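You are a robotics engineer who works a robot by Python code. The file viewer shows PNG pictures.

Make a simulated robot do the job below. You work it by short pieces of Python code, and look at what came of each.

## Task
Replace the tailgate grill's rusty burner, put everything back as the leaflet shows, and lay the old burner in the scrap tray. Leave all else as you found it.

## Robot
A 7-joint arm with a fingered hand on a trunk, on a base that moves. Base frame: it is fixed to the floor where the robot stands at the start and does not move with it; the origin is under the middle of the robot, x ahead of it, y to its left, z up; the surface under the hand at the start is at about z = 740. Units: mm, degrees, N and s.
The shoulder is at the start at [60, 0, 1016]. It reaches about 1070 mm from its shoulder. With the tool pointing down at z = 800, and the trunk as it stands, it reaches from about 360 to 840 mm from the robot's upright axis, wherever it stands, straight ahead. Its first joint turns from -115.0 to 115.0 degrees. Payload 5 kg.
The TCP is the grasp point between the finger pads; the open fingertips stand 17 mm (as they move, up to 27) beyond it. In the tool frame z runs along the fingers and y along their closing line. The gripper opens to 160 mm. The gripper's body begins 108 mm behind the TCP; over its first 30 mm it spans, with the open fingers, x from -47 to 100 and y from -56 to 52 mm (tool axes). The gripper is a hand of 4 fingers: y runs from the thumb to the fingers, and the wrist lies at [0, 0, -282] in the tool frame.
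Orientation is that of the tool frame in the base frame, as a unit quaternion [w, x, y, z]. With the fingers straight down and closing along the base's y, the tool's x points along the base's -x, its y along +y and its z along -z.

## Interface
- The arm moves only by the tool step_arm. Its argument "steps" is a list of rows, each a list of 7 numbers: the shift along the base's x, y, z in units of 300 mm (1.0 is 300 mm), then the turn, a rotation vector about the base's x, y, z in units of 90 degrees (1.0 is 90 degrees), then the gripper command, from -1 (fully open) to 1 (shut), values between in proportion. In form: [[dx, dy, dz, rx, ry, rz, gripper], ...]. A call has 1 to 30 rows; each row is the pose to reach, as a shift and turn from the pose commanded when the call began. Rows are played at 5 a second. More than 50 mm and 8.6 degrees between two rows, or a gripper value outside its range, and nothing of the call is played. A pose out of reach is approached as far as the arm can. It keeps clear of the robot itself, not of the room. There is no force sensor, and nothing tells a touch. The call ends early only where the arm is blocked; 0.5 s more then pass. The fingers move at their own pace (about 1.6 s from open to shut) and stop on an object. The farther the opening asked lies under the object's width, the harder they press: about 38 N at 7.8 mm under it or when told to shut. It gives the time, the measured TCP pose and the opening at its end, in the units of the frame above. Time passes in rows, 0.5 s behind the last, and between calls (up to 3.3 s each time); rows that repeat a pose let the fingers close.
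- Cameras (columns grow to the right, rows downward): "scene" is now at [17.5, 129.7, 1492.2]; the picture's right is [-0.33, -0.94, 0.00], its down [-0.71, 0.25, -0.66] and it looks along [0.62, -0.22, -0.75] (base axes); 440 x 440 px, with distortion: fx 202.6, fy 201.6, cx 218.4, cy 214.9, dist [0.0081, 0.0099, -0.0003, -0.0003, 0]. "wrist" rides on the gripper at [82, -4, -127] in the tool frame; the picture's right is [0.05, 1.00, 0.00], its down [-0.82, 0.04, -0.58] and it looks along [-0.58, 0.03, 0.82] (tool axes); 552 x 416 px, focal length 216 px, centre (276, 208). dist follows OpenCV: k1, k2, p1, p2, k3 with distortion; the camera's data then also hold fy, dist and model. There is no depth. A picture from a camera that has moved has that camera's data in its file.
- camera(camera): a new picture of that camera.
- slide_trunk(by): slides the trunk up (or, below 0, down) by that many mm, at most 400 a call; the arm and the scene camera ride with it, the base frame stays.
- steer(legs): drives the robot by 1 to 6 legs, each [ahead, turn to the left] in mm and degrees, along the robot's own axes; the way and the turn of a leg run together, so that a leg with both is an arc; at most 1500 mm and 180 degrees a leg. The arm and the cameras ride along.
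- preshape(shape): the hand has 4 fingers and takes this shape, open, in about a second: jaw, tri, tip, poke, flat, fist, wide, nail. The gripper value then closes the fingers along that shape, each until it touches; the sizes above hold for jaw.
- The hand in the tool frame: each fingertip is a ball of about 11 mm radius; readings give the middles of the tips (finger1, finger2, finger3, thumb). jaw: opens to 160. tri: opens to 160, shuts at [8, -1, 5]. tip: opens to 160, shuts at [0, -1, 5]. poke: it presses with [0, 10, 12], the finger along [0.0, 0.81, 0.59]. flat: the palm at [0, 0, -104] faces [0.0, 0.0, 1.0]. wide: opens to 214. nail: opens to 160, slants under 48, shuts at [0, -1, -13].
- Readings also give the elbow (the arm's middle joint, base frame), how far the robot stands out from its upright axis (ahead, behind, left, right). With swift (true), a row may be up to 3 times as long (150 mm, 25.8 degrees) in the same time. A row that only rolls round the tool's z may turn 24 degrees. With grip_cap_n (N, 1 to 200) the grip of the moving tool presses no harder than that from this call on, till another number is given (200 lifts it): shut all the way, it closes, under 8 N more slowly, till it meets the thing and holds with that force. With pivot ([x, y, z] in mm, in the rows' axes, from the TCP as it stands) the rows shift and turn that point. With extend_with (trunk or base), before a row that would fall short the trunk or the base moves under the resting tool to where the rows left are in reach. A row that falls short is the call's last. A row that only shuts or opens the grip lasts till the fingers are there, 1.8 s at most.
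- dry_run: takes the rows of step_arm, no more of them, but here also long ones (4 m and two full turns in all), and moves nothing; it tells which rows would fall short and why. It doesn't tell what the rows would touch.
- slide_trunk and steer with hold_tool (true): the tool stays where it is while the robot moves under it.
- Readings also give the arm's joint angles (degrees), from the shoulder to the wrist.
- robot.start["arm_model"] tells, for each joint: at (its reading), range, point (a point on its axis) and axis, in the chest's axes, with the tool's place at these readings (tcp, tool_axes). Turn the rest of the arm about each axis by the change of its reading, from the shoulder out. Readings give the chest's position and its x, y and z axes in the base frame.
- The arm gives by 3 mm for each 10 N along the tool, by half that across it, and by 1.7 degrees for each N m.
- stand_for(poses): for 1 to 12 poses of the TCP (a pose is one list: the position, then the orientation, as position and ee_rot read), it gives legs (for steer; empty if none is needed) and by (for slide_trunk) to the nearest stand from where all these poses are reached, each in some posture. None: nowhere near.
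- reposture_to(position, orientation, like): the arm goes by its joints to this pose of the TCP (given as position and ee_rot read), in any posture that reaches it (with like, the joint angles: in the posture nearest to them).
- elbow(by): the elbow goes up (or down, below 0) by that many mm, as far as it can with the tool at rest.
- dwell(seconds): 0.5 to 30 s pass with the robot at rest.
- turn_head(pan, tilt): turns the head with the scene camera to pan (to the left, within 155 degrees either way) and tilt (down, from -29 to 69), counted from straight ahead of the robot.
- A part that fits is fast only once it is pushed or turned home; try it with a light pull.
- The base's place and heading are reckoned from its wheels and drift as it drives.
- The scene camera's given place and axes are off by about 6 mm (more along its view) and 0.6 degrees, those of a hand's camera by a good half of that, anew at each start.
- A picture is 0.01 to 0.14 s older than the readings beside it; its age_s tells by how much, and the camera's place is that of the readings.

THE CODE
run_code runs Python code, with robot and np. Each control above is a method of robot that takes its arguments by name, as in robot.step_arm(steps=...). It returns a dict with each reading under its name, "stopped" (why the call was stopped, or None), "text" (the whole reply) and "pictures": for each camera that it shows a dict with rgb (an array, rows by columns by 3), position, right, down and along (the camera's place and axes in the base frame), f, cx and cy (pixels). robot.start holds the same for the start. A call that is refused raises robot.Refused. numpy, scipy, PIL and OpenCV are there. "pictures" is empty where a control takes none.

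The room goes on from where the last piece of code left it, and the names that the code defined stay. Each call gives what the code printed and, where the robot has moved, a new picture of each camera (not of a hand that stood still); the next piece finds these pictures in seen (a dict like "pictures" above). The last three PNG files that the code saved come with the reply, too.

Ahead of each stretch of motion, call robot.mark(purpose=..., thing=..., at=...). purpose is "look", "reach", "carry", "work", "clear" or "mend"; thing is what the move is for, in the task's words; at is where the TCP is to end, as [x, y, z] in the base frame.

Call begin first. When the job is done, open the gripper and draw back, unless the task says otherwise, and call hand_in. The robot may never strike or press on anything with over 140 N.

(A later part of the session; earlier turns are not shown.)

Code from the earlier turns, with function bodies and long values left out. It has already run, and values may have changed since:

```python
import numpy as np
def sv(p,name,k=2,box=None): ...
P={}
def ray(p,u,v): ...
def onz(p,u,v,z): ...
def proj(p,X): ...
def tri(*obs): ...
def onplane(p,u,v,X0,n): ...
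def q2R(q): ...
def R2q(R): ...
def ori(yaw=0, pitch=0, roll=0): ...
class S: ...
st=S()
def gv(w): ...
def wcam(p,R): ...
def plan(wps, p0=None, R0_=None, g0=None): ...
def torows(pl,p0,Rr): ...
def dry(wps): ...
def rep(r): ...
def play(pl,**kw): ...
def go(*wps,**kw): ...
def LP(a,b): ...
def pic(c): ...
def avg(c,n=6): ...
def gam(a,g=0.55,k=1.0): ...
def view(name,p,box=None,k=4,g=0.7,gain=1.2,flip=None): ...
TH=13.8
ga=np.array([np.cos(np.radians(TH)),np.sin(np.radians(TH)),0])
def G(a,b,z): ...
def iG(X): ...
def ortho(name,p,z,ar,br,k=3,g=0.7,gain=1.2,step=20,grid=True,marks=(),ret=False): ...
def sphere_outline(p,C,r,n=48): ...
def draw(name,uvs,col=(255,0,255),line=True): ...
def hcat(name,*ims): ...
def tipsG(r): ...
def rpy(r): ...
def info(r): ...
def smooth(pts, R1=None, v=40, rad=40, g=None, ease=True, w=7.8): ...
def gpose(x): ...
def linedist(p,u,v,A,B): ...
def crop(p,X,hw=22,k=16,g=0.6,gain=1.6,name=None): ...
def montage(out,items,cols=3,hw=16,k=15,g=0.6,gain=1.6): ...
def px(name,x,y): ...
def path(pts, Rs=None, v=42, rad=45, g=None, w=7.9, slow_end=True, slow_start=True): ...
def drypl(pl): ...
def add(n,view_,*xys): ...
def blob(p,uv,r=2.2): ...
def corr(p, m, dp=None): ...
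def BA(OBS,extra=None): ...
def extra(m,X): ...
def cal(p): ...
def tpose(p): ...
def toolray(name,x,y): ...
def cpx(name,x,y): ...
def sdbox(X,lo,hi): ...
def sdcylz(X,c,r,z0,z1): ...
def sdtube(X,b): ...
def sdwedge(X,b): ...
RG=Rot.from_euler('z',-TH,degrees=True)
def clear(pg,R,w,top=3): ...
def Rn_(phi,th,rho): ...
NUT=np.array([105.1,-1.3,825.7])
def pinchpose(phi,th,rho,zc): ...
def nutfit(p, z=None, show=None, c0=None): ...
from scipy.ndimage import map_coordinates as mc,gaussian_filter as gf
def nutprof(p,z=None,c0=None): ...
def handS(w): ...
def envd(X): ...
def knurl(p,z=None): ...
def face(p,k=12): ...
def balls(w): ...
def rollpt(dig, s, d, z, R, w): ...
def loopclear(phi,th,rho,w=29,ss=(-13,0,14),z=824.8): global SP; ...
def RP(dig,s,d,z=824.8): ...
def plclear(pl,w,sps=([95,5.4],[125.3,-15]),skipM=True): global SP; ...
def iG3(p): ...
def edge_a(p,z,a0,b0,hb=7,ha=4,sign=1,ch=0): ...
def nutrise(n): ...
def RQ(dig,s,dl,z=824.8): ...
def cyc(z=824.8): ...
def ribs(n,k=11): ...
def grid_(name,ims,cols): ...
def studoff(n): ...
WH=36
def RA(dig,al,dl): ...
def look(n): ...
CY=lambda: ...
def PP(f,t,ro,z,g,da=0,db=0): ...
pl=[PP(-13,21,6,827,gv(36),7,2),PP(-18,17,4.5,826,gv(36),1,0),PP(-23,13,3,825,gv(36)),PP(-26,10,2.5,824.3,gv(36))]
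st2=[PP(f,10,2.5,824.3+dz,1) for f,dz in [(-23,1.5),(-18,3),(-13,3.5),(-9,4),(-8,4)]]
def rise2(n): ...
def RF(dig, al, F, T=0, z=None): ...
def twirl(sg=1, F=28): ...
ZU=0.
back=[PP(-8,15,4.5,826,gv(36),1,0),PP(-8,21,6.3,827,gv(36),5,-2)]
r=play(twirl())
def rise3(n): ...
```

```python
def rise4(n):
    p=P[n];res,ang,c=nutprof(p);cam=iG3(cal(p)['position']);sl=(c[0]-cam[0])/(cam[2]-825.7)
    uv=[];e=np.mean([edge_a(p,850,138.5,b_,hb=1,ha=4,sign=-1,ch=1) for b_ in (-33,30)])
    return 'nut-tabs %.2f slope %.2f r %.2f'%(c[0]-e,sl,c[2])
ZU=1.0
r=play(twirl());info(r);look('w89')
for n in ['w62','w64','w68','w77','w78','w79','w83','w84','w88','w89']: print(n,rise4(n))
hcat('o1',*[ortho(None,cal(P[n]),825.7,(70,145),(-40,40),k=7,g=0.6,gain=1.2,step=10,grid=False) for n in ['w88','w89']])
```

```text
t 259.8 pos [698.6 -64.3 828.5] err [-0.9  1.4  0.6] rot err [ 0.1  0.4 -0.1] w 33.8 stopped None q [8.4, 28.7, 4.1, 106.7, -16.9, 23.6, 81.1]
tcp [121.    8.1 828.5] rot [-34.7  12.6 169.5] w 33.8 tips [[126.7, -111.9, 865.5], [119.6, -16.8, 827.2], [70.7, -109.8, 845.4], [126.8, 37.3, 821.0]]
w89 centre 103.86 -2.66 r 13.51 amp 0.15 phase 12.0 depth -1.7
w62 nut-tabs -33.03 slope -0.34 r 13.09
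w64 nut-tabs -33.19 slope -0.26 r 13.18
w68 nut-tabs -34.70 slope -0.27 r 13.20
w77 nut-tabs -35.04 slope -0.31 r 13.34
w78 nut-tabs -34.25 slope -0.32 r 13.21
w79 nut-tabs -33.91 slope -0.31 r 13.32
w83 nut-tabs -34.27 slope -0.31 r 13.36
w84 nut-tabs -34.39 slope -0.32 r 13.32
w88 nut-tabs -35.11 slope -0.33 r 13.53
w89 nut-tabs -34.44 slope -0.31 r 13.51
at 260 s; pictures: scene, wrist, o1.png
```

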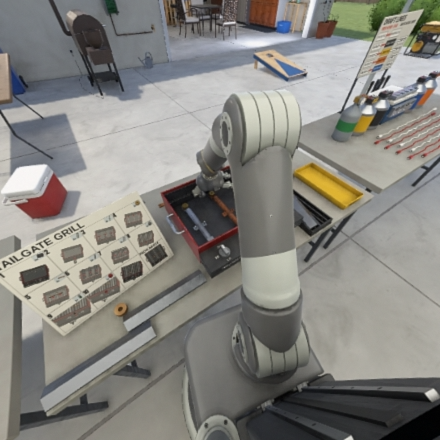

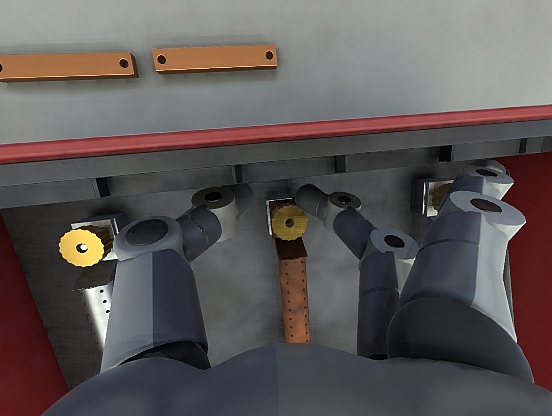

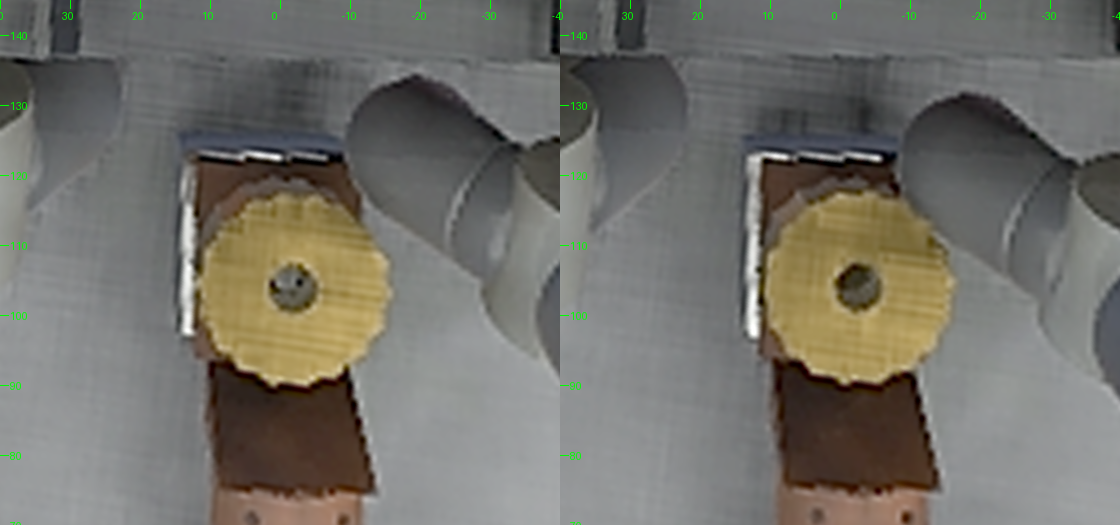

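```python
pl=[PP(-13,21,6,828,gv(36),8,1),PP(-18,17,4.5,827,gv(36),1,0),PP(-23,13,3,826.5,gv(36)),PP(-26,10,2.5,826,gv(36))]
st2=[PP(f,10,2.5,826+dz,1) for f,dz in [(-23,1),(-18,2),(-13,3),(-9,3.5),(-8,4)]]
r=play(pl);info(r);look('w90');print(rise3('w90'))
r=go(dict(g=1,gnow=True,n=1),grip_cap_n=25);info(r);look('w91')
r=play(st2);info(r);print(r['fingertips']);look('w92')
view('v1',P['w90'],box=(176,130,376,290),k=5,g=0.6,gain=1.3)
view('v2',P['w92'],box=(176,130,376,290),k=5,g=0.6,gain=1.3)
```

```text
t 261.0 pos [685.1 -76.9 831.4] err [0.7 0.8 0.4] rot err [-0.2  0.1  0.1] w 35.9 stopped None q [5.9, 33.5, 0.6, 93.9, -19.1, 50.3, 87.3]
tcp [104.9  -0.9 831.4] rot [-12.6   6.8 153.8] w 35.9 tips [[76.7, -121.3, 854.0], [93.4, -26.7, 826.7], [21.9, -98.8, 847.2], [118.6, 25.9, 825.8]]
w90 centre 101.95 -0.75 r 13.39 amp 0.18 phase 12.0 depth 3.7
rise 1.0 (slope -0.44, r 13.39)
t 262.3 pos [684.9 -76.5 830.9] err [ 0.5  1.2 -0.1] rot err [-0.1  0.2  0.2] w 20.7 stopped None q [5.9, 33.5, 0.6, 94.0, -19.1, 50.1, 87.2]
tcp [104.8  -0.5 830.9] rot [-12.4   6.6 153.9] w 20.7 tips [[79.7, -117.3, 849.3], [97.8, -16.8, 827.1], [24.5, -94.6, 841.6], [115.3, 19.4, 826.4]]
w91 centre 101.92 -0.74 r 13.30 amp 0.14 phase 12.2 depth 3.4
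t 263.6 pos [686.1 -76.8 831.8] err [ 1.5  1.2 -3.2] rot err [0.4 0.3 0.1] w 20.0 stopped None q [12.1, 33.3, 6.8, 94.5, -18.4, 49.5, 67.9]
tcp [105.9  -1.1 831.8] rot [-14.5   4.2 171.7] w 20.0 tips [[122.8, -99.4, 836.3], [104.3, -18.7, 827.8], [64.0, -90.9, 826.2], [109.8, 21.1, 827.5]]
[[30.0, 95.2, 4.2], [0.0, 17.5, 4.7], [-30.3, 94.4, 4.0], [0.2, -22.7, 3.5]]
w92 centre 102.67 -1.27 r 13.43 amp 0.13 phase 9.4 depth 4.8
at 264 s; pictures: scene, wrist, v1.png, v2.png
```

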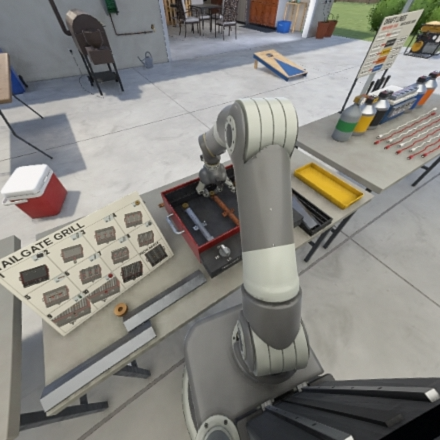

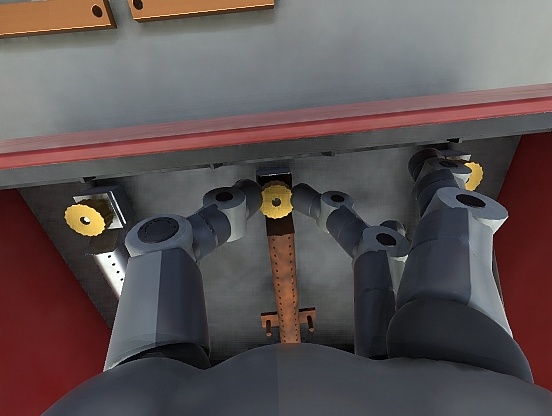

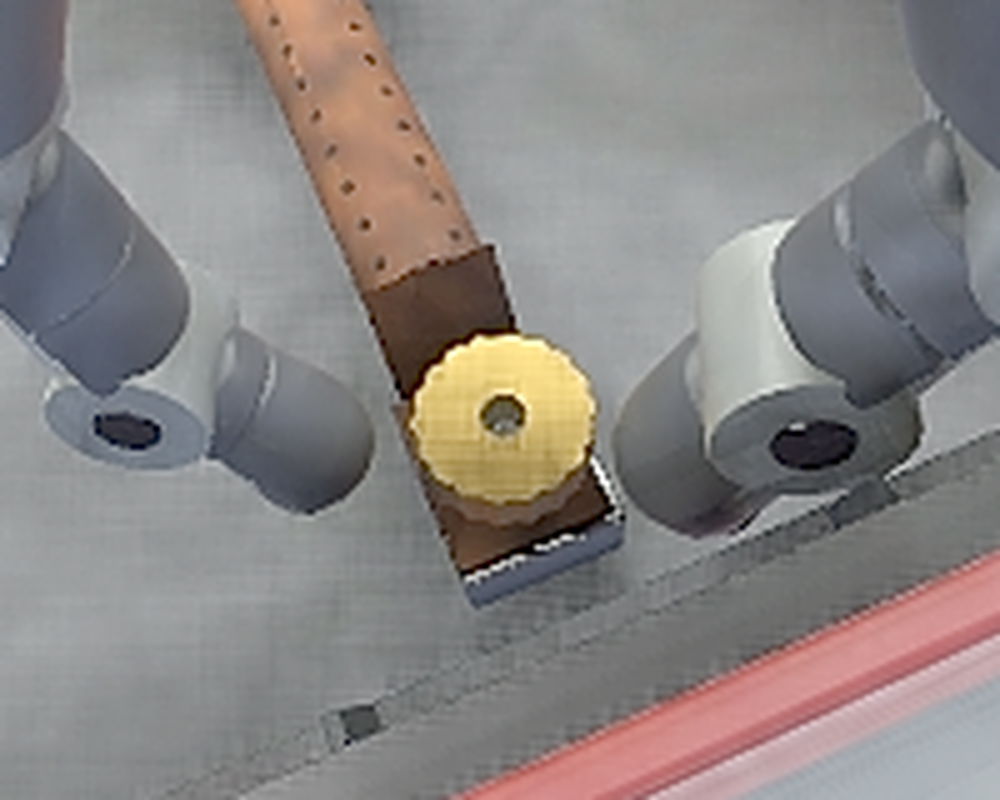

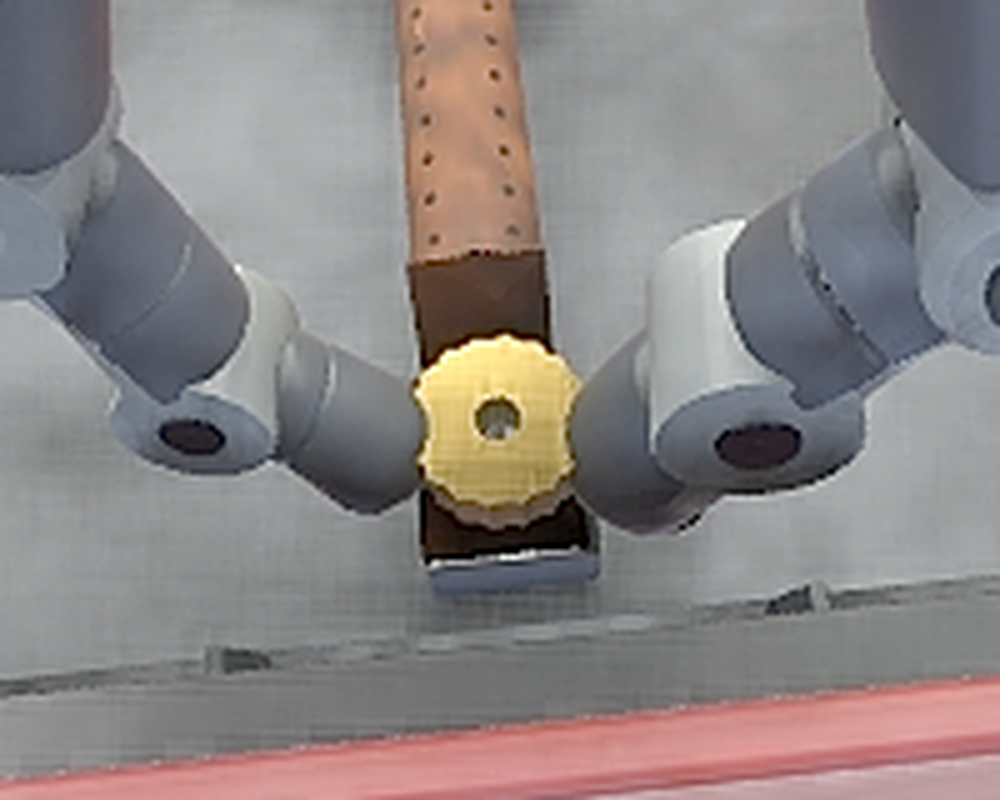

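```python
def rise5(n):
    p=P[n];res,ang,c=nutprof(p);cam=iG3(cal(p)['position']);sl=(c[0]-cam[0])/(cam[2]-825.7)
    k=10;o=ortho(None,cal(p),796,(114,130),(c[1]-3,c[1]+5),k=k,g=1,gain=1,ret=True).astype(float)
    pr=gf((o[...,2]-o[...,0]).mean(1),2);pg=gf(o[...,1].mean(1),2);i=np.gradient(-pg)[:100].argmax()
    e=130-(i+.5)/k
    return n,'slope %.2f post %.2f diff %.2f r %.2f'%(sl,e,e-c[0],c[2])
for n in ['w58','w61','w62','w64','w68','w77','w78','w79','w83','w84','w85','w86','w87','w88','w89','w90','w91','w92']: print(*rise5(n))
hcat('o1',*[ortho(None,cal(P[n]),825.7,(70,140),(-22,22),k=9,g=0.6,gain=1.2,step=10,grid=False) for n in ['w85','w90','w92']])
```

```text
w58 slope -0.27 post 121.75 diff 15.67 r 13.15
w61 slope -0.24 post 120.75 diff 15.70 r 13.14
w62 slope -0.34 post 120.75 diff 15.88 r 13.09
w64 slope -0.26 post 122.45 diff 17.84 r 13.18
w68 slope -0.27 post 120.85 diff 15.84 r 13.20
w77 slope -0.31 post 126.85 diff 23.48 r 13.34
w78 slope -0.32 post 121.15 diff 16.20 r 13.21
w79 slope -0.31 post 120.25 diff 16.32 r 13.32
w83 slope -0.31 post 121.15 diff 16.45 r 13.36
w84 slope -0.32 post 121.35 diff 16.47 r 13.32
w85 slope -0.44 post 127.15 diff 24.27 r 13.37
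w86 slope -0.44 post 126.45 diff 24.06 r 13.20
w87 slope -0.46 post 127.85 diff 23.28 r 13.24
w88 slope -0.33 post 121.55 diff 17.92 r 13.53
w89 slope -0.31 post 128.05 diff 24.19 r 13.51
w90 slope -0.44 post 126.65 diff 24.70 r 13.39
w91 slope -0.44 post 126.45 diff 24.53 r 13.30
w92 slope -0.46 post 126.75 diff 24.08 r 13.43
at 264 s; pictures: o1.png
```

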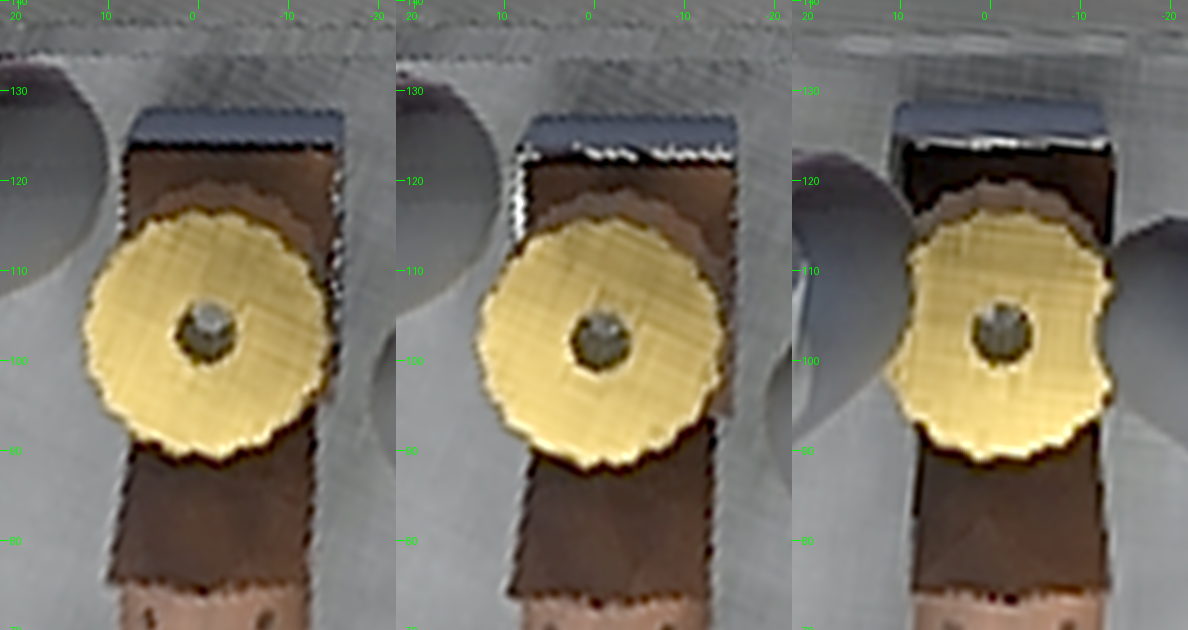

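```python
res_=[]
for th in (20,25,30,35):
  for rho in (4,6,8,10):
    ok=[]
    for phi in range(-50,16,2):
        c=plclear([PP(phi,th,rho,826,1)],21,sps=([95,5.4],[110,-3],[125,-15]))+plclear([PP(phi,th,rho,826,1)],37,sps=([110,-3],[125,-15]))
        c=[(x[0]+(1.7 if x[1].endswith('M') else 0),)+x[1:] for x in c];ok.append((phi,min(c)))
    good=[f for f,c in ok if c[0]>=1.0]
    if good:
        d=dict(ok);print(th,rho,min(good),max(good),len(good)*2-2,d.get(min(good)-2,(0,'',''))[1:3],d.get(max(good)+2,(0,'',''))[1:])
```

```text
20 4 -34 -6 28 ('lowl', 't1') ('lowl', 's+30_0', 0, 95)
20 6 -30 -6 24 ('plateM', 't0') ('lowl', 's+30_0', 0, 95)
20 8 -24 -4 20 ('plateM', 't0') ('lowl', 's+30_0', 0, 95)
20 10 -20 -4 16 ('plateM', 't0') ('lowl', 's+30_0', 0, 95)
25 4 -34 -4 30 ('plateM', 't0') ('lowl', 's+30_0', 0, 95)
25 6 -30 -4 26 ('plateM', 't0') ('lowl', 's+30_0', 0, 95)
25 8 -24 -4 20 ('plateM', 't0') ('lowl', 's+30_0', 0, 95)
25 10 -20 0 20 ('plateM', 't0') ('lowl', 's+30_0', 0, 95)
30 4 -34 -8 26 ('plateM', 't0') ('tubeS-141', 'sn', 0, 125)
30 6 -30 -4 26 ('plateM', 't0') ('lowl', 's+30_0', 0, 95)
30 8 -24 -2 22 ('plateM', 't0') ('lowl', 's+30_0', 0, 95)
30 10 -20 4 24 ('plateM', 't0') ('wall', 's+30_0', 0, 95)
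35 4 -34 -10 24 ('plateM', 't0') ('tubeS-141', 'sn', 0, 125)
35 6 -30 -6 24 ('plateM', 't0') ('tubeS-141', 'sn', 0, 125)
35 8 -24 4 28 ('plateM', 't0') ('tab-110', 's+30_0', 0, 110)
35 10 -20 6 26 ('plateM', 't0') ('wall', 'sn', 0, 95)
at 264 s; pictures: none, as the robot has not moved
```

```python
PHI,THE,RHO=-15,10,2.5;ZC=825.5;WC=23
def CP(s,y,dz=0,w=None):
    # hand displaced from the centred pinch: s along the tool's level x (to the rear), y toward the thumb side (+ presses the finger)
    p,R=pinchpose(PHI,THE,RHO,ZC+dz);f=np.radians(PHI);ex=np.array([np.cos(f),np.sin(f),0]);ey=np.array([-np.sin(f),np.cos(f),0])
    return (G(*(p+s*ex+y*ey)),R,gv(w or WC))
print([c for c in plclear([CP(s,y) for s in (-8,8) for y in (-3,3)],21,sps=([95,5.4],[110,-3])) if not c[1].endswith('M')][:3])
r=play([CP(0,0),CP(0,7)],grip_cap_n=38);info(r);print(r['fingertips']);look('w93')
r=play([CP(3,7)]);info(r);print(r['fingertips']);look('w94')
r=play([CP(6,7)]);info(r);print(r['fingertips']);look('w95')
montage('m1',[(n,G(*NUT)) for n in ['w93','w94','w95']],cols=3,hw=50,k=4,g=0.6,gain=1.3)
```

```text
[(4.6, 'lowl', 't1', 3, 95)]
t 264.4 pos [684.8 -72.8 831.9] err [ 0.2 -1.9  1.4] rot err [-0.3 -0.   0.3] w 23.8 stopped None q [8.4, 33.1, 3.6, 94.7, -18.9, 49.3, 76.4]
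tcp [105.6   3.1 831.9] rot [-13.9   5.9 164.9] w 23.8 tips [[110.6, -97.4, 838.4], [100.4, -19.3, 826.6], [53.9, -81.1, 826.0], [112.3, 25.5, 826.3]]
[[30.3, 96.1, 3.5], [-0.4, 22.7, 6.4], [-30.0, 94.2, 5.4], [0.0, -23.6, 4.5]]
w93 centre 103.45 -0.00 r 13.38 amp 0.18 phase 4.4 depth 3.8
t 265.1 pos [687.9 -73.1 831.7] err [ 0.3 -2.2  1.2] rot err [-0.  -0.  -0.1] w 22.3 stopped None q [8.7, 33.5, 3.8, 94.0, -18.6, 49.5, 76.1]
tcp [108.5   2.1 831.7] rot [-13.9   5.5 164.5] w 22.3 tips [[113.0, -98.5, 837.8], [104.3, -19.5, 826.8], [56.3, -81.8, 825.3], [115.0, 24.5, 827.4]]
[[30.3, 96.1, 3.5], [0.5, 21.7, 6.0], [-30.0, 94.2, 5.4], [-0.2, -23.5, 3.3]]
w94 centre 102.89 -1.89 r 13.40 amp 0.19 phase 12.4 depth 3.8
t 265.8 pos [691.  -74.2 831.5] err [ 0.4 -3.2  1. ] rot err [-0.  -0.  -0.1] w 22.2 stopped None q [8.7, 33.8, 3.7, 93.5, -18.6, 49.6, 76.0]
tcp [111.3   0.3 831.5] rot [-13.9   5.5 164.5] w 22.2 tips [[115.8, -100.3, 837.6], [106.3, -20.5, 826.1], [59.1, -83.6, 825.1], [117.7, 22.7, 827.2]]
[[30.3, 96.1, 3.5], [-0.5, 21.1, 6.4], [-30.0, 94.2, 5.4], [-0.2, -23.5, 3.3]]
w95 centre 102.75 -0.86 r 13.30 amp 0.19 phase 5.0 depth -0.2
at 266 s; pictures: scene, wrist, m1.png
```

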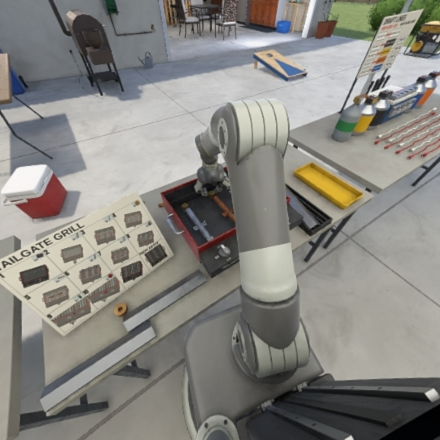

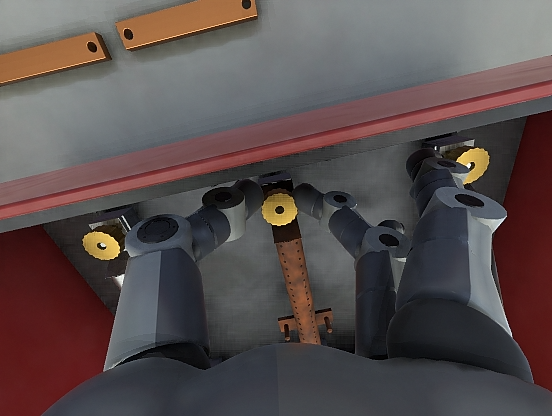

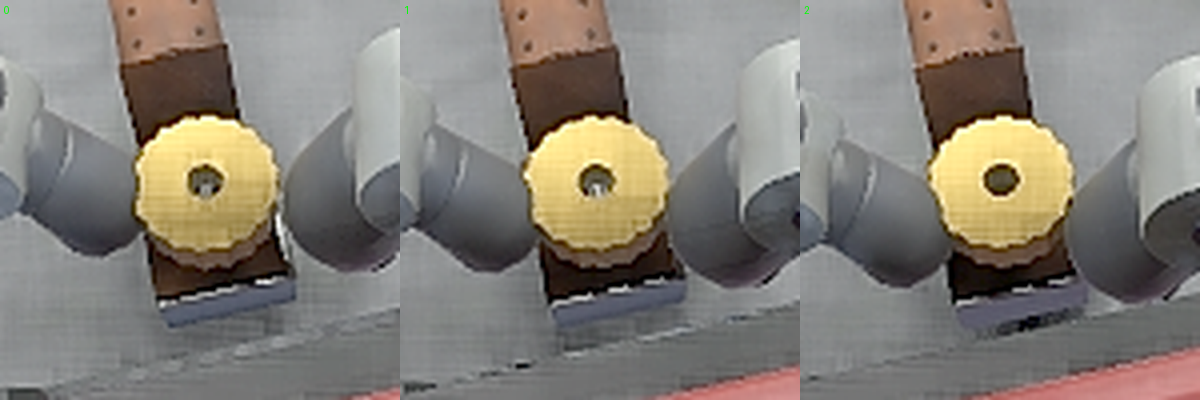

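```python
def loop(sg=1,S=8,Y=8):
    # starts and ends centred on the finger's side; sg=+1 unscrews
    L=[(S,Y),(S,0),(S,-Y),(0,-Y),(-S,-Y),(-S,0),(-S,Y),(0,Y)]
    return [CP(sg*s,y) for s,y in L]
r=play(loop()+loop()+loop()+[CP(0,0),CP(0,0,2),CP(0,0,4)]);info(r);print(r['fingertips']);look('w96');print(*rise5('w96'))
view('v1',P['w96'],box=(176,130,376,290),k=5,g=0.6,gain=1.3)
```

```text
t 271.8 pos [684.5 -77.  834.1] err [ 0.   0.9 -0.4] rot err [ 0.1 -0.   0.1] w 22.7 stopped None q [9.3, 32.9, 3.7, 94.6, -18.0, 49.5, 75.0]
tcp [104.3  -0.9 834.1] rot [-14.    5.4 164.7] w 22.7 tips [[109.0, -101.4, 840.0], [100.3, -20.8, 828.9], [52.3, -84.9, 827.6], [111.3, 21.8, 829.3]]
[[30.3, 96.1, 3.5], [0.2, 20.0, 6.2], [-30.0, 94.2, 5.4], [0.3, -23.9, 3.9]]
w96 centre 101.54 -1.23 r 13.67 amp 0.15 phase 9.3 depth 0.8
w96 slope -0.45 post 127.35 diff 25.81 r 13.67
at 272 s; pictures: scene, wrist, v1.png
```

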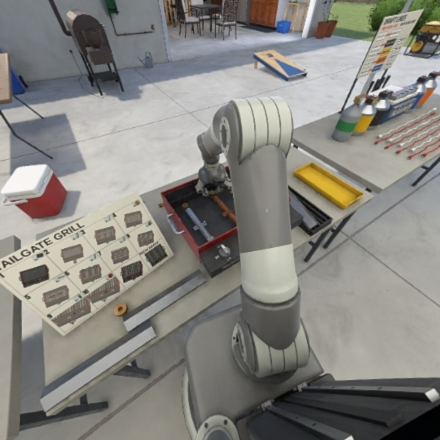

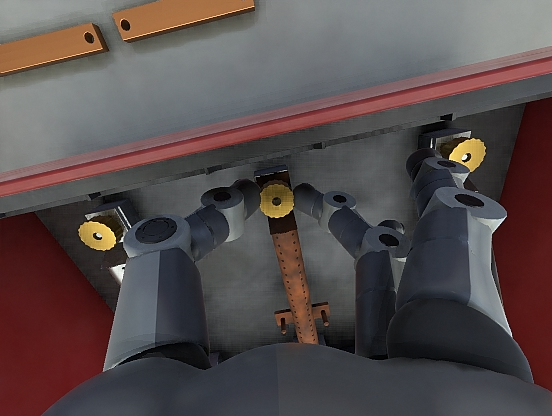

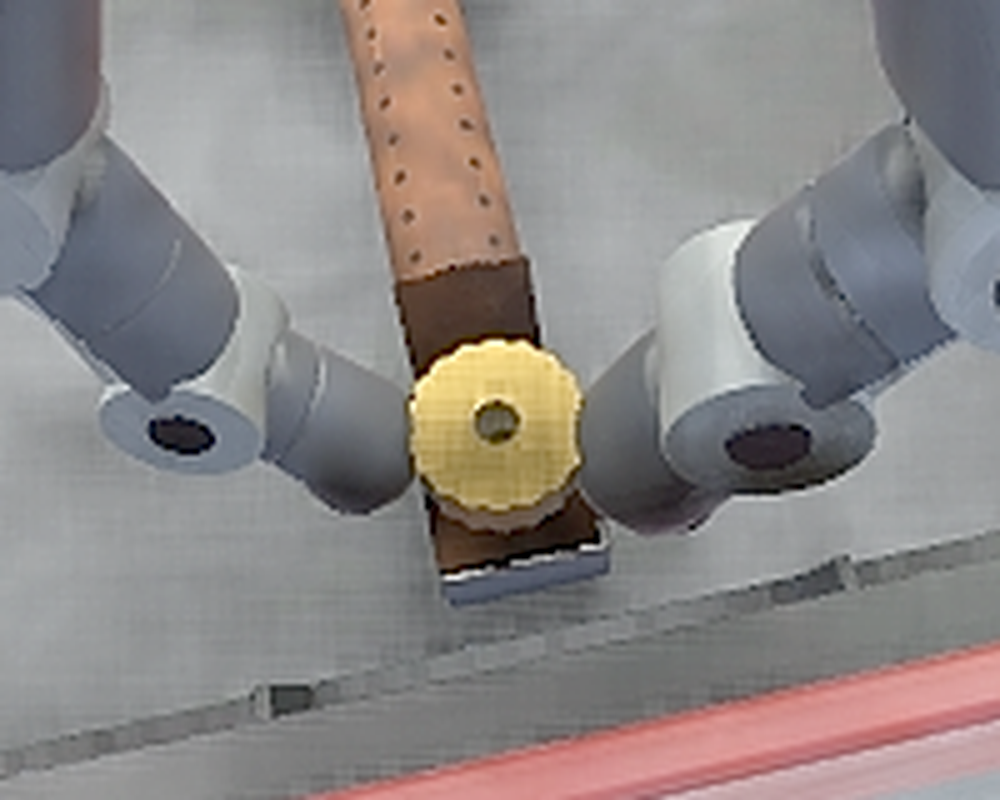

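```python
r=go(dict(g=1,gnow=True,n=1),grip_cap_n=12);info(r)
pl=[(CP(0,0,dz)[0],st.R,1) for dz in (5.5,8,9)]
r=play(pl);info(r);look('w97');print(*rise5('w97'))
view('v1',P['w97'],box=(176,130,376,290),k=5,g=0.6,gain=1.3)
```

```text
t 272.7 pos [684.5 -77.4 834. ] err [ 0.   0.5 -0.5] rot err [ 0.1 -0.   0.1] w 21.2 stopped None q [9.3, 32.9, 3.7, 94.6, -18.0, 49.5, 75.0]
tcp [104.2  -1.3 834. ] rot [-14.    5.4 164.7] w 21.2 tips [[105.9, -109.8, 845.2], [100.7, -19.9, 829.2], [48.9, -95.3, 833.1], [110.9, 20.4, 829.1]]
t 273.8 pos [685.6 -77.8 839.8] err [1.1 0.1 0.3] rot err [ 0.1 -0.   0.1] w 20.9 stopped None q [9.2, 32.5, 3.7, 94.4, -18.2, 50.1, 74.8]
tcp [105.2  -1.9 839.8] rot [-14.    5.4 164.7] w 20.9 tips [[110.4, -101.5, 844.8], [101.7, -20.6, 835.0], [52.6, -86.7, 833.8], [111.9, 19.8, 834.9]]
w97 centre 104.69 -2.89 r 11.93 amp 0.03 phase 14.9 depth -3.6
w97 slope -0.41 post 127.15 diff 22.46 r 11.93
at 274 s; pictures: scene, wrist, v1.png
```

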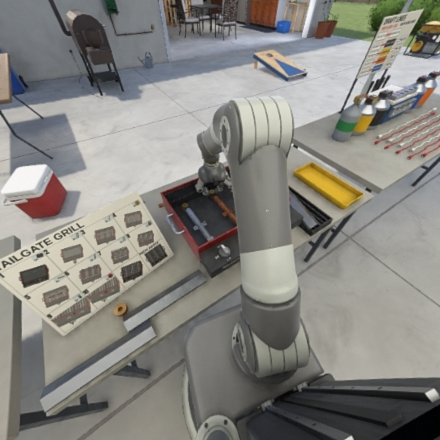

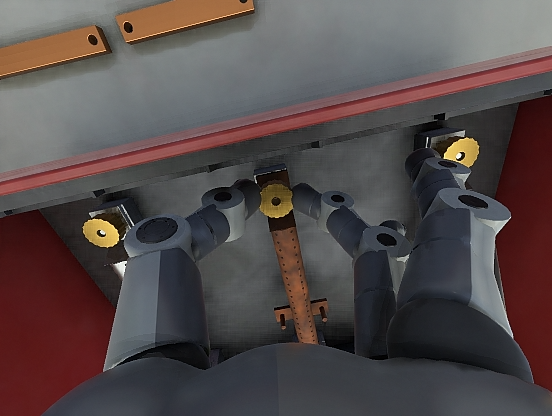

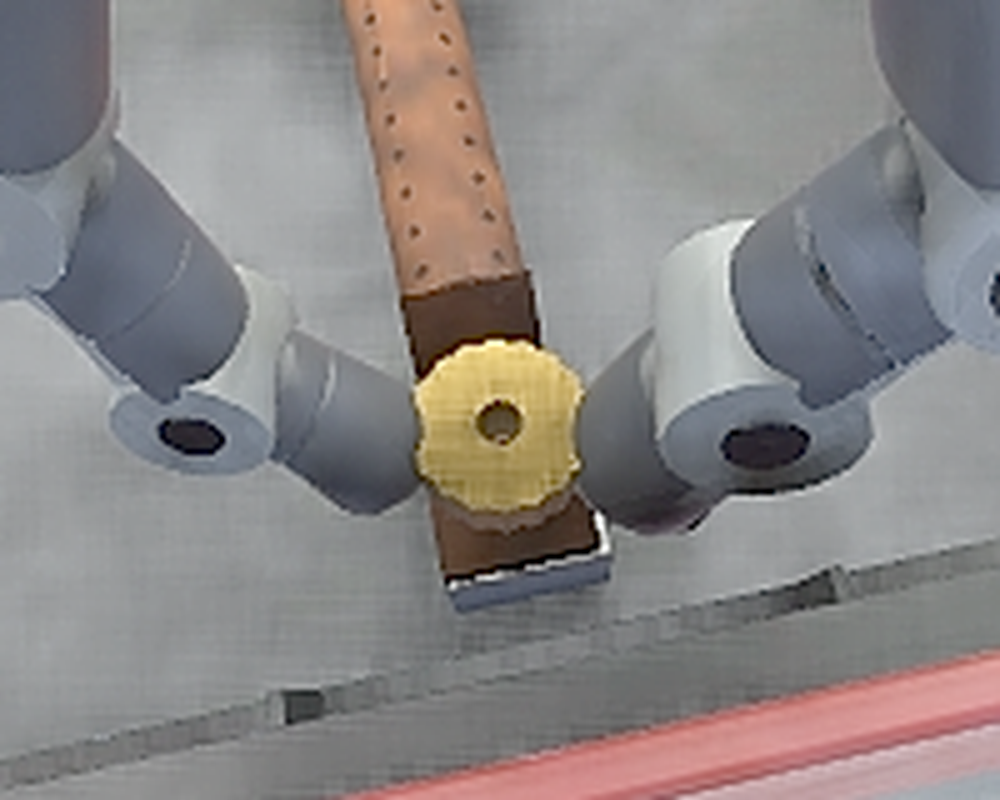

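```python
ims=[ortho(None,cal(P[n]),749.5,(225,275),(-30,240),k=4,g=0.8,gain=1.1,step=10) for n in ['w56','w57','w55','w50']]
grid_('o1',ims,1)
def NP(a,b,zc,yaw,th=10,ro=2.5):
    R=ori(TH+yaw,-th,ro);c=(RG*R).apply([0,-1.6,5.0]);return G(*(np.array([a,b,zc])-c)),R
p1,R1=NP(249,40,757,-100)
print(dry([dict(p=G(105,0,935)),dict(p=G(249,40,935),R=R1),dict(p=p1)]))
```

```text
every row is in reach
fingertips at the last pose, as now bent (base frame): [[910.0, 33.0, 768.0], [835.0, -1.0, 757.0], [914.0, -26.0, 757.0], [794.0, -4.0, 757.0]]
at 274 s; pictures: scene, wrist, o1.png
```

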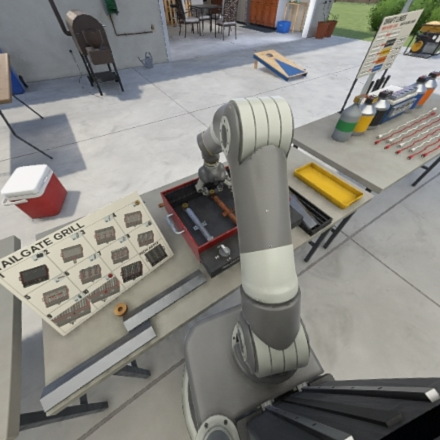

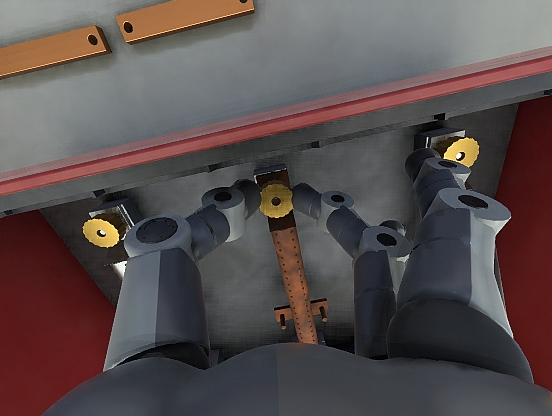

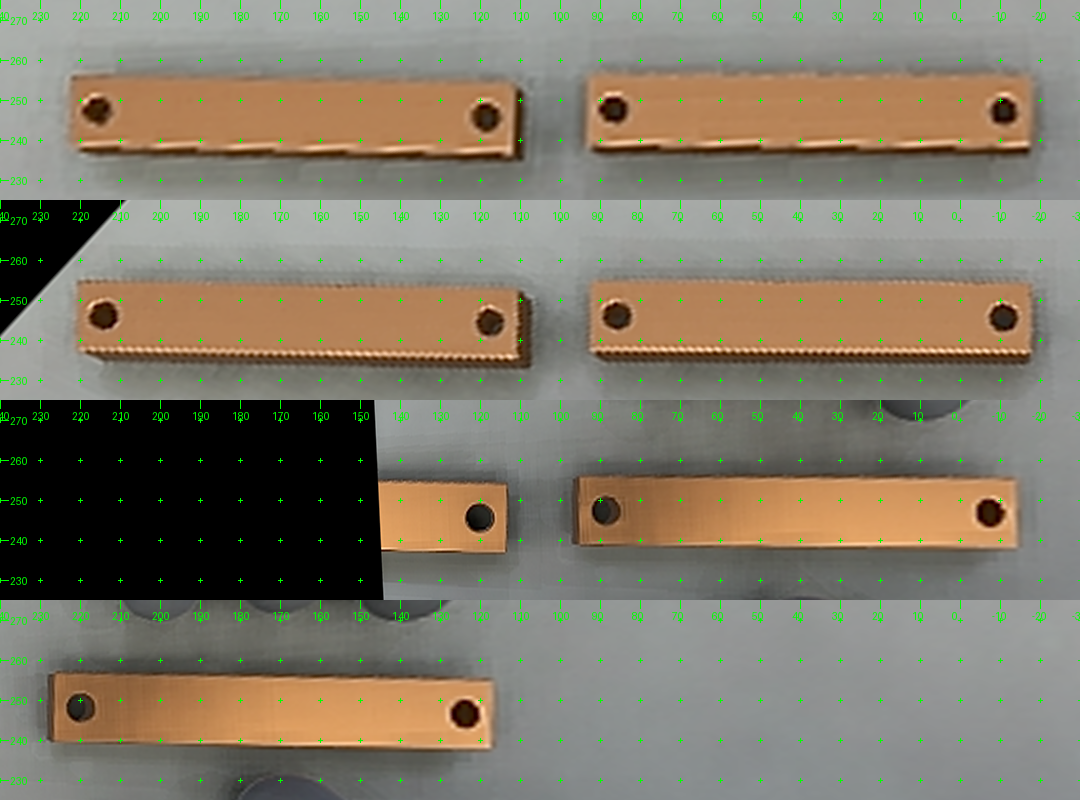

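```python
p1,R1=NP(247.2,39,755.2,-100);g1=iG3(p1);c0=iG3(st.p)
robot.mark(purpose='carry',thing='thumb nut',at=p1.tolist())
pl=path([G(c0[0],c0[1],938),G(g1[0],g1[1],938),G(g1[0],g1[1],790)],Rs=[None,R1,None],v=36,rad=18);print(len(pl),drypl(pl))
print([c for c in plclear(pl[:12],21,sps=([95,5.4],[105,0])) if not c[1].endswith('M') and c[1]!='floor'][:3])
r=play(pl);info(r)
P['w98']=avg('wrist',4)
view('v1',P['w98'],box=(176,100,376,290),k=5,g=0.7,gain=1.2)
draw('v1',[proj(cal(P['w98']),[G(238.2,-15,747.5),G(256.2,-15,747.5),G(256.2,94,747.5),G(238.2,94,747.5),G(238.2,-15,747.5)])])
pp,RR=tpose(P['w98']);zt=iG3(pp+RR.apply([0,-1.6,5]))
print(zt,knurl.__name__,nutprof(P['w98'],zt[2]+3.2,zt)[2])
```

```text
22 every row is in reach
[(14.2, 'lowl', 't0', 0, 95), (14.2, 'tab30', 't0', 0, 95), (18.2, 'upl', 't1', 0, 95)]
t 278.6 pos [815.8  -6.5 789.3] err [ 0.6 -1.6 -0.7] rot err [0.1 0.1 0.1] w 20.8 stopped None q [13.2, 65.2, 23.7, 44.9, -36.1, 84.2, -27.7]
tcp [248.6  36.2 789.3] rot [ 10.5   5.3 -99.4] w 20.8 tips [[347.4, 50.1, 794.2], [268.2, 33.8, 784.2], [337.6, -8.8, 783.1], [226.4, 41.0, 784.5]]
[249.3  37.1 784.3] knurl (np.float64(250.4669595297759), np.float64(35.043274335120145), np.float64(13.0093976024243))
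at 279 s; pictures: scene, wrist, v1.png
```

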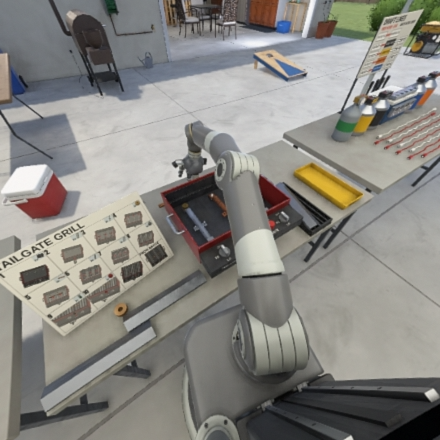

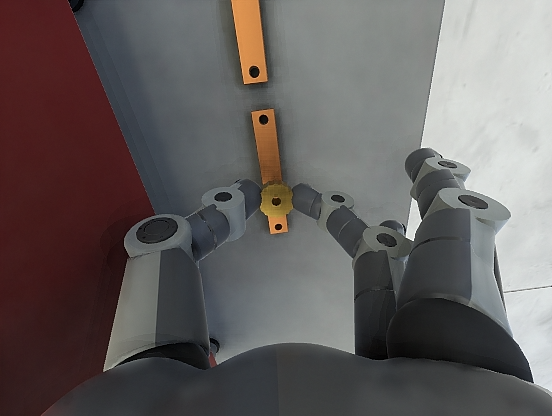

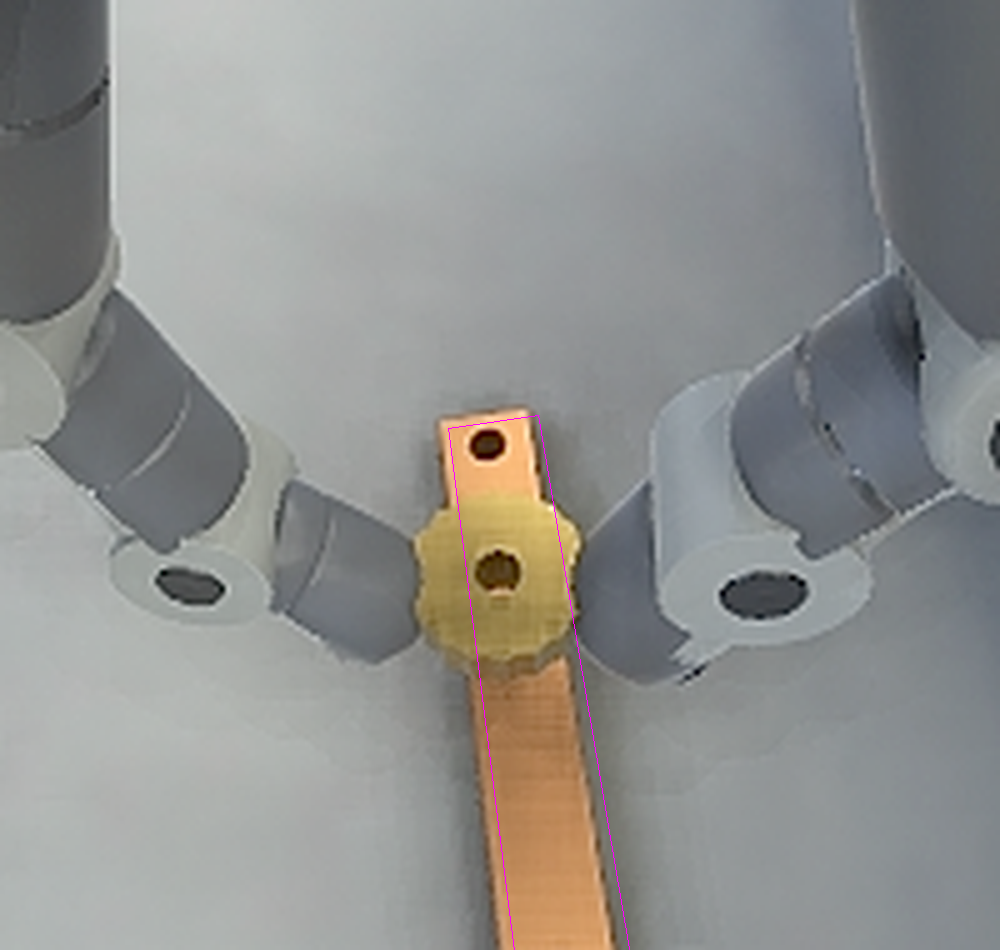

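```python
p1=p1-0.8*ga;PNUT,RNUTP=p1.copy(),R1
r=play(path([p1],v=12));info(r)
P['w99']=avg('wrist',4)
robot.mark(purpose='clear',thing='thumb nut',at=(p1+[0,0,60]).tolist())
r=go(dict(g=gv(36),gnow=True,n=1));info(r)
P['w100']=avg('wrist',4)
view('v1',P['w99'],box=(176,130,376,290),k=5,g=0.7,gain=1.2);view('v2',P['w100'],box=(176,130,376,290),k=5,g=0.7,gain=1.2)
```

```text
t 280.1 pos [813.9  -5.2 762.4] err [-0.5 -0.1  2.2] rot err [0.1 0.1 0.1] w 20.9 stopped None q [13.4, 66.7, 23.7, 46.3, -35.2, 80.7, -26.4]
tcp [247.1  38.  762.4] rot [ 10.5   5.3 -99.4] w 20.9 tips [[345.8, 51.8, 767.3], [266.7, 35.5, 757.3], [336.1, -7.1, 756.2], [224.9, 42.8, 757.6]]
t 281.6 pos [814.2  -5.2 760.9] err [-0.2 -0.1  0.7] rot err [0.1 0.1 0.1] w 37.1 stopped None q [13.3, 66.8, 23.7, 46.3, -35.2, 80.7, -26.3]
tcp [247.4  37.9 760.9] rot [ 10.5   5.3 -99.4] w 37.1 tips [[370.9, 43.7, 783.4], [275.7, 34.1, 756.4], [362.1, -14.3, 773.5], [217.5, 44.3, 755.6]]
at 282 s; pictures: scene, wrist, v1.png, v2.png
```

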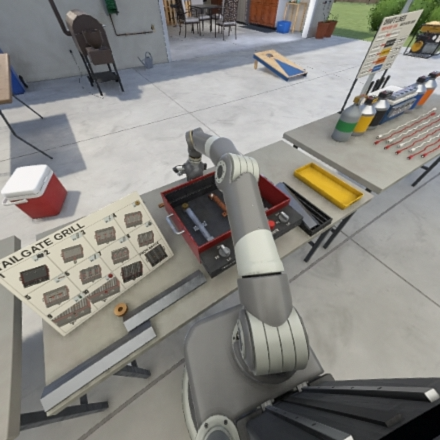

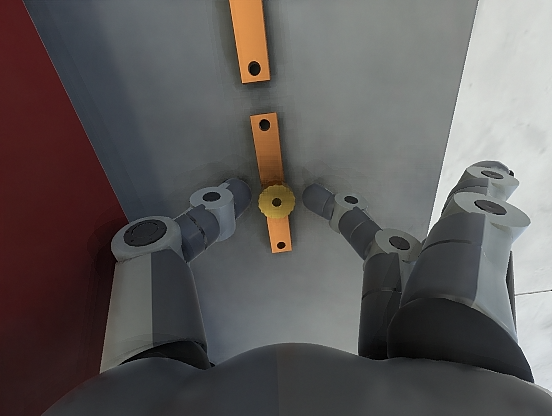

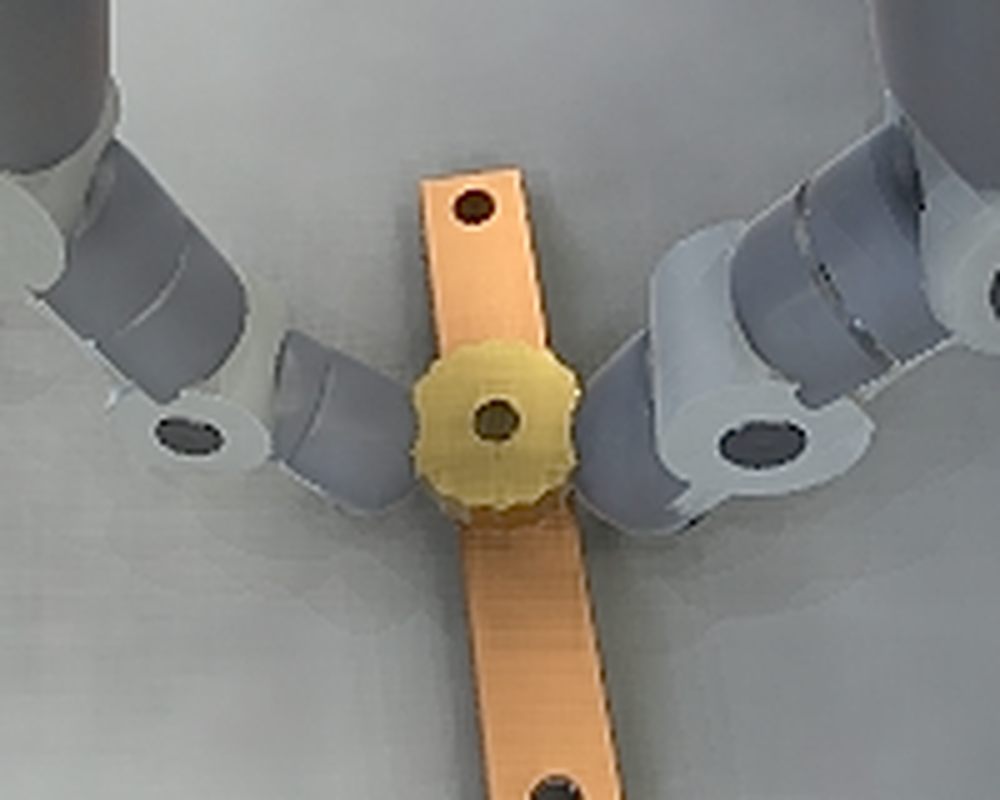

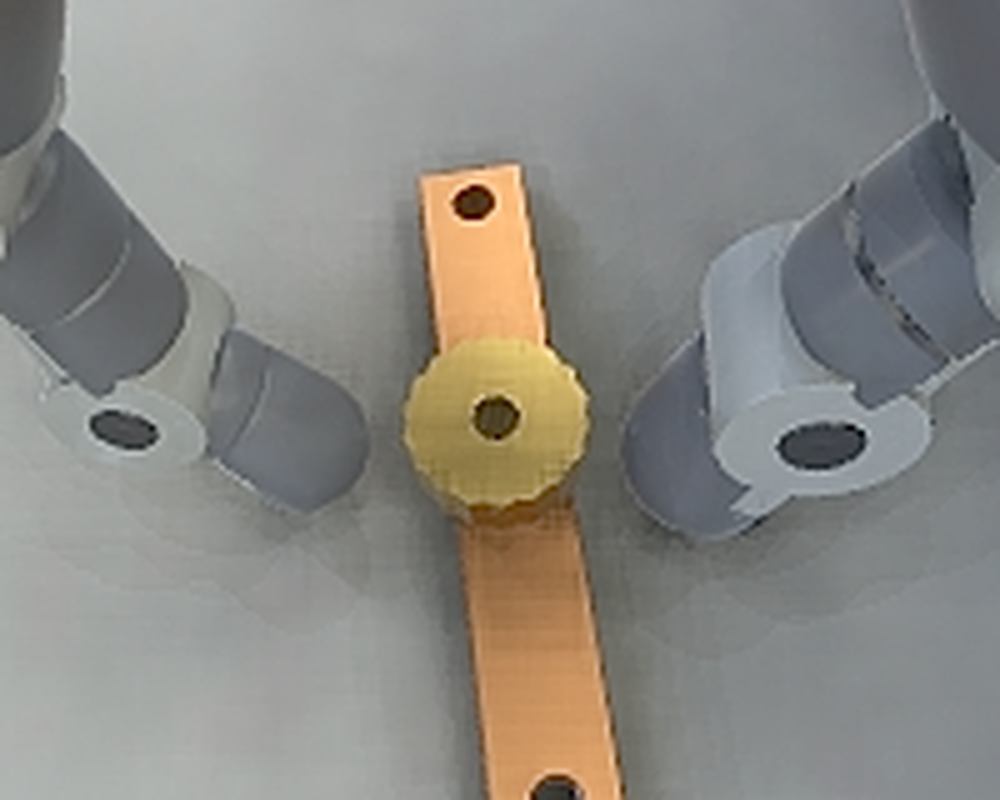

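```python
RB=ori(TH-180-0.35);c0=iG3(st.p)
robot.mark(purpose='reach',thing='rusty burner',at=G(25,0.5,826).tolist())
pl=path([G(c0[0],c0[1],945),G(25,0,945),G(25,0,905)],Rs=[None,RB,None],v=44,rad=22);print(len(pl),drypl(pl))
r=play(pl);info(r)
r=robot.preshape(shape='jaw');st.g=-1;print(r['fingertips'])
r=play([(G(25,0,z),RB,gv(44)) for z in (902,896,888,880,872,866,862,860)]);info(r)
P['w101']=avg('wrist',5)
view('v1',P['w101'],k=2,g=0.6,gain=1.3)
ortho('o1',cal(P['w101']),822,(-160,130),(-45,45),k=4,g=0.6,gain=1.3,step=10,grid=False)
```

```text
19 every row is in reach
t 285.9 pos [609.9 -97.4 902.7] err [ 2.6 -2.4 -2.3] rot err [-0.1 -0.1 -0.1] w 36.7 stopped None q [16.3, 25.1, 8.2, 95.5, -23.3, 70.0, 50.6]
tcp [ 27.   -2.9 902.7] rot [ -0.2   0.2 179.5] w 36.7 tips [[56.3, -126.2, 915.6], [26.9, -31.2, 897.0], [-3.7, -126.0, 915.2], [27.6, 27.8, 898.4]]
[[29.6, 91.1, 7.2], [-0.3, 87.6, 7.0], [-30.1, 91.3, 7.8], [0.4, -88.5, 4.4]]
t 288.9 pos [607.2 -95.9 861.8] err [-0.1 -0.9  1.8] rot err [ 0.  -0.1 -0.1] w 47.3 stopped None q [16.1, 27.6, 7.8, 98.5, -21.6, 63.3, 53.0]
tcp [ 24.7  -0.8 861.8] rot [ -0.2   0.  179.5] w 47.3 tips [[54.9, -34.3, 855.0], [24.8, -34.2, 855.1], [-4.8, -33.5, 855.5], [25.3, 37.5, 857.2]]
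at 289 s; pictures: scene, wrist, v1.png, o1.png
```

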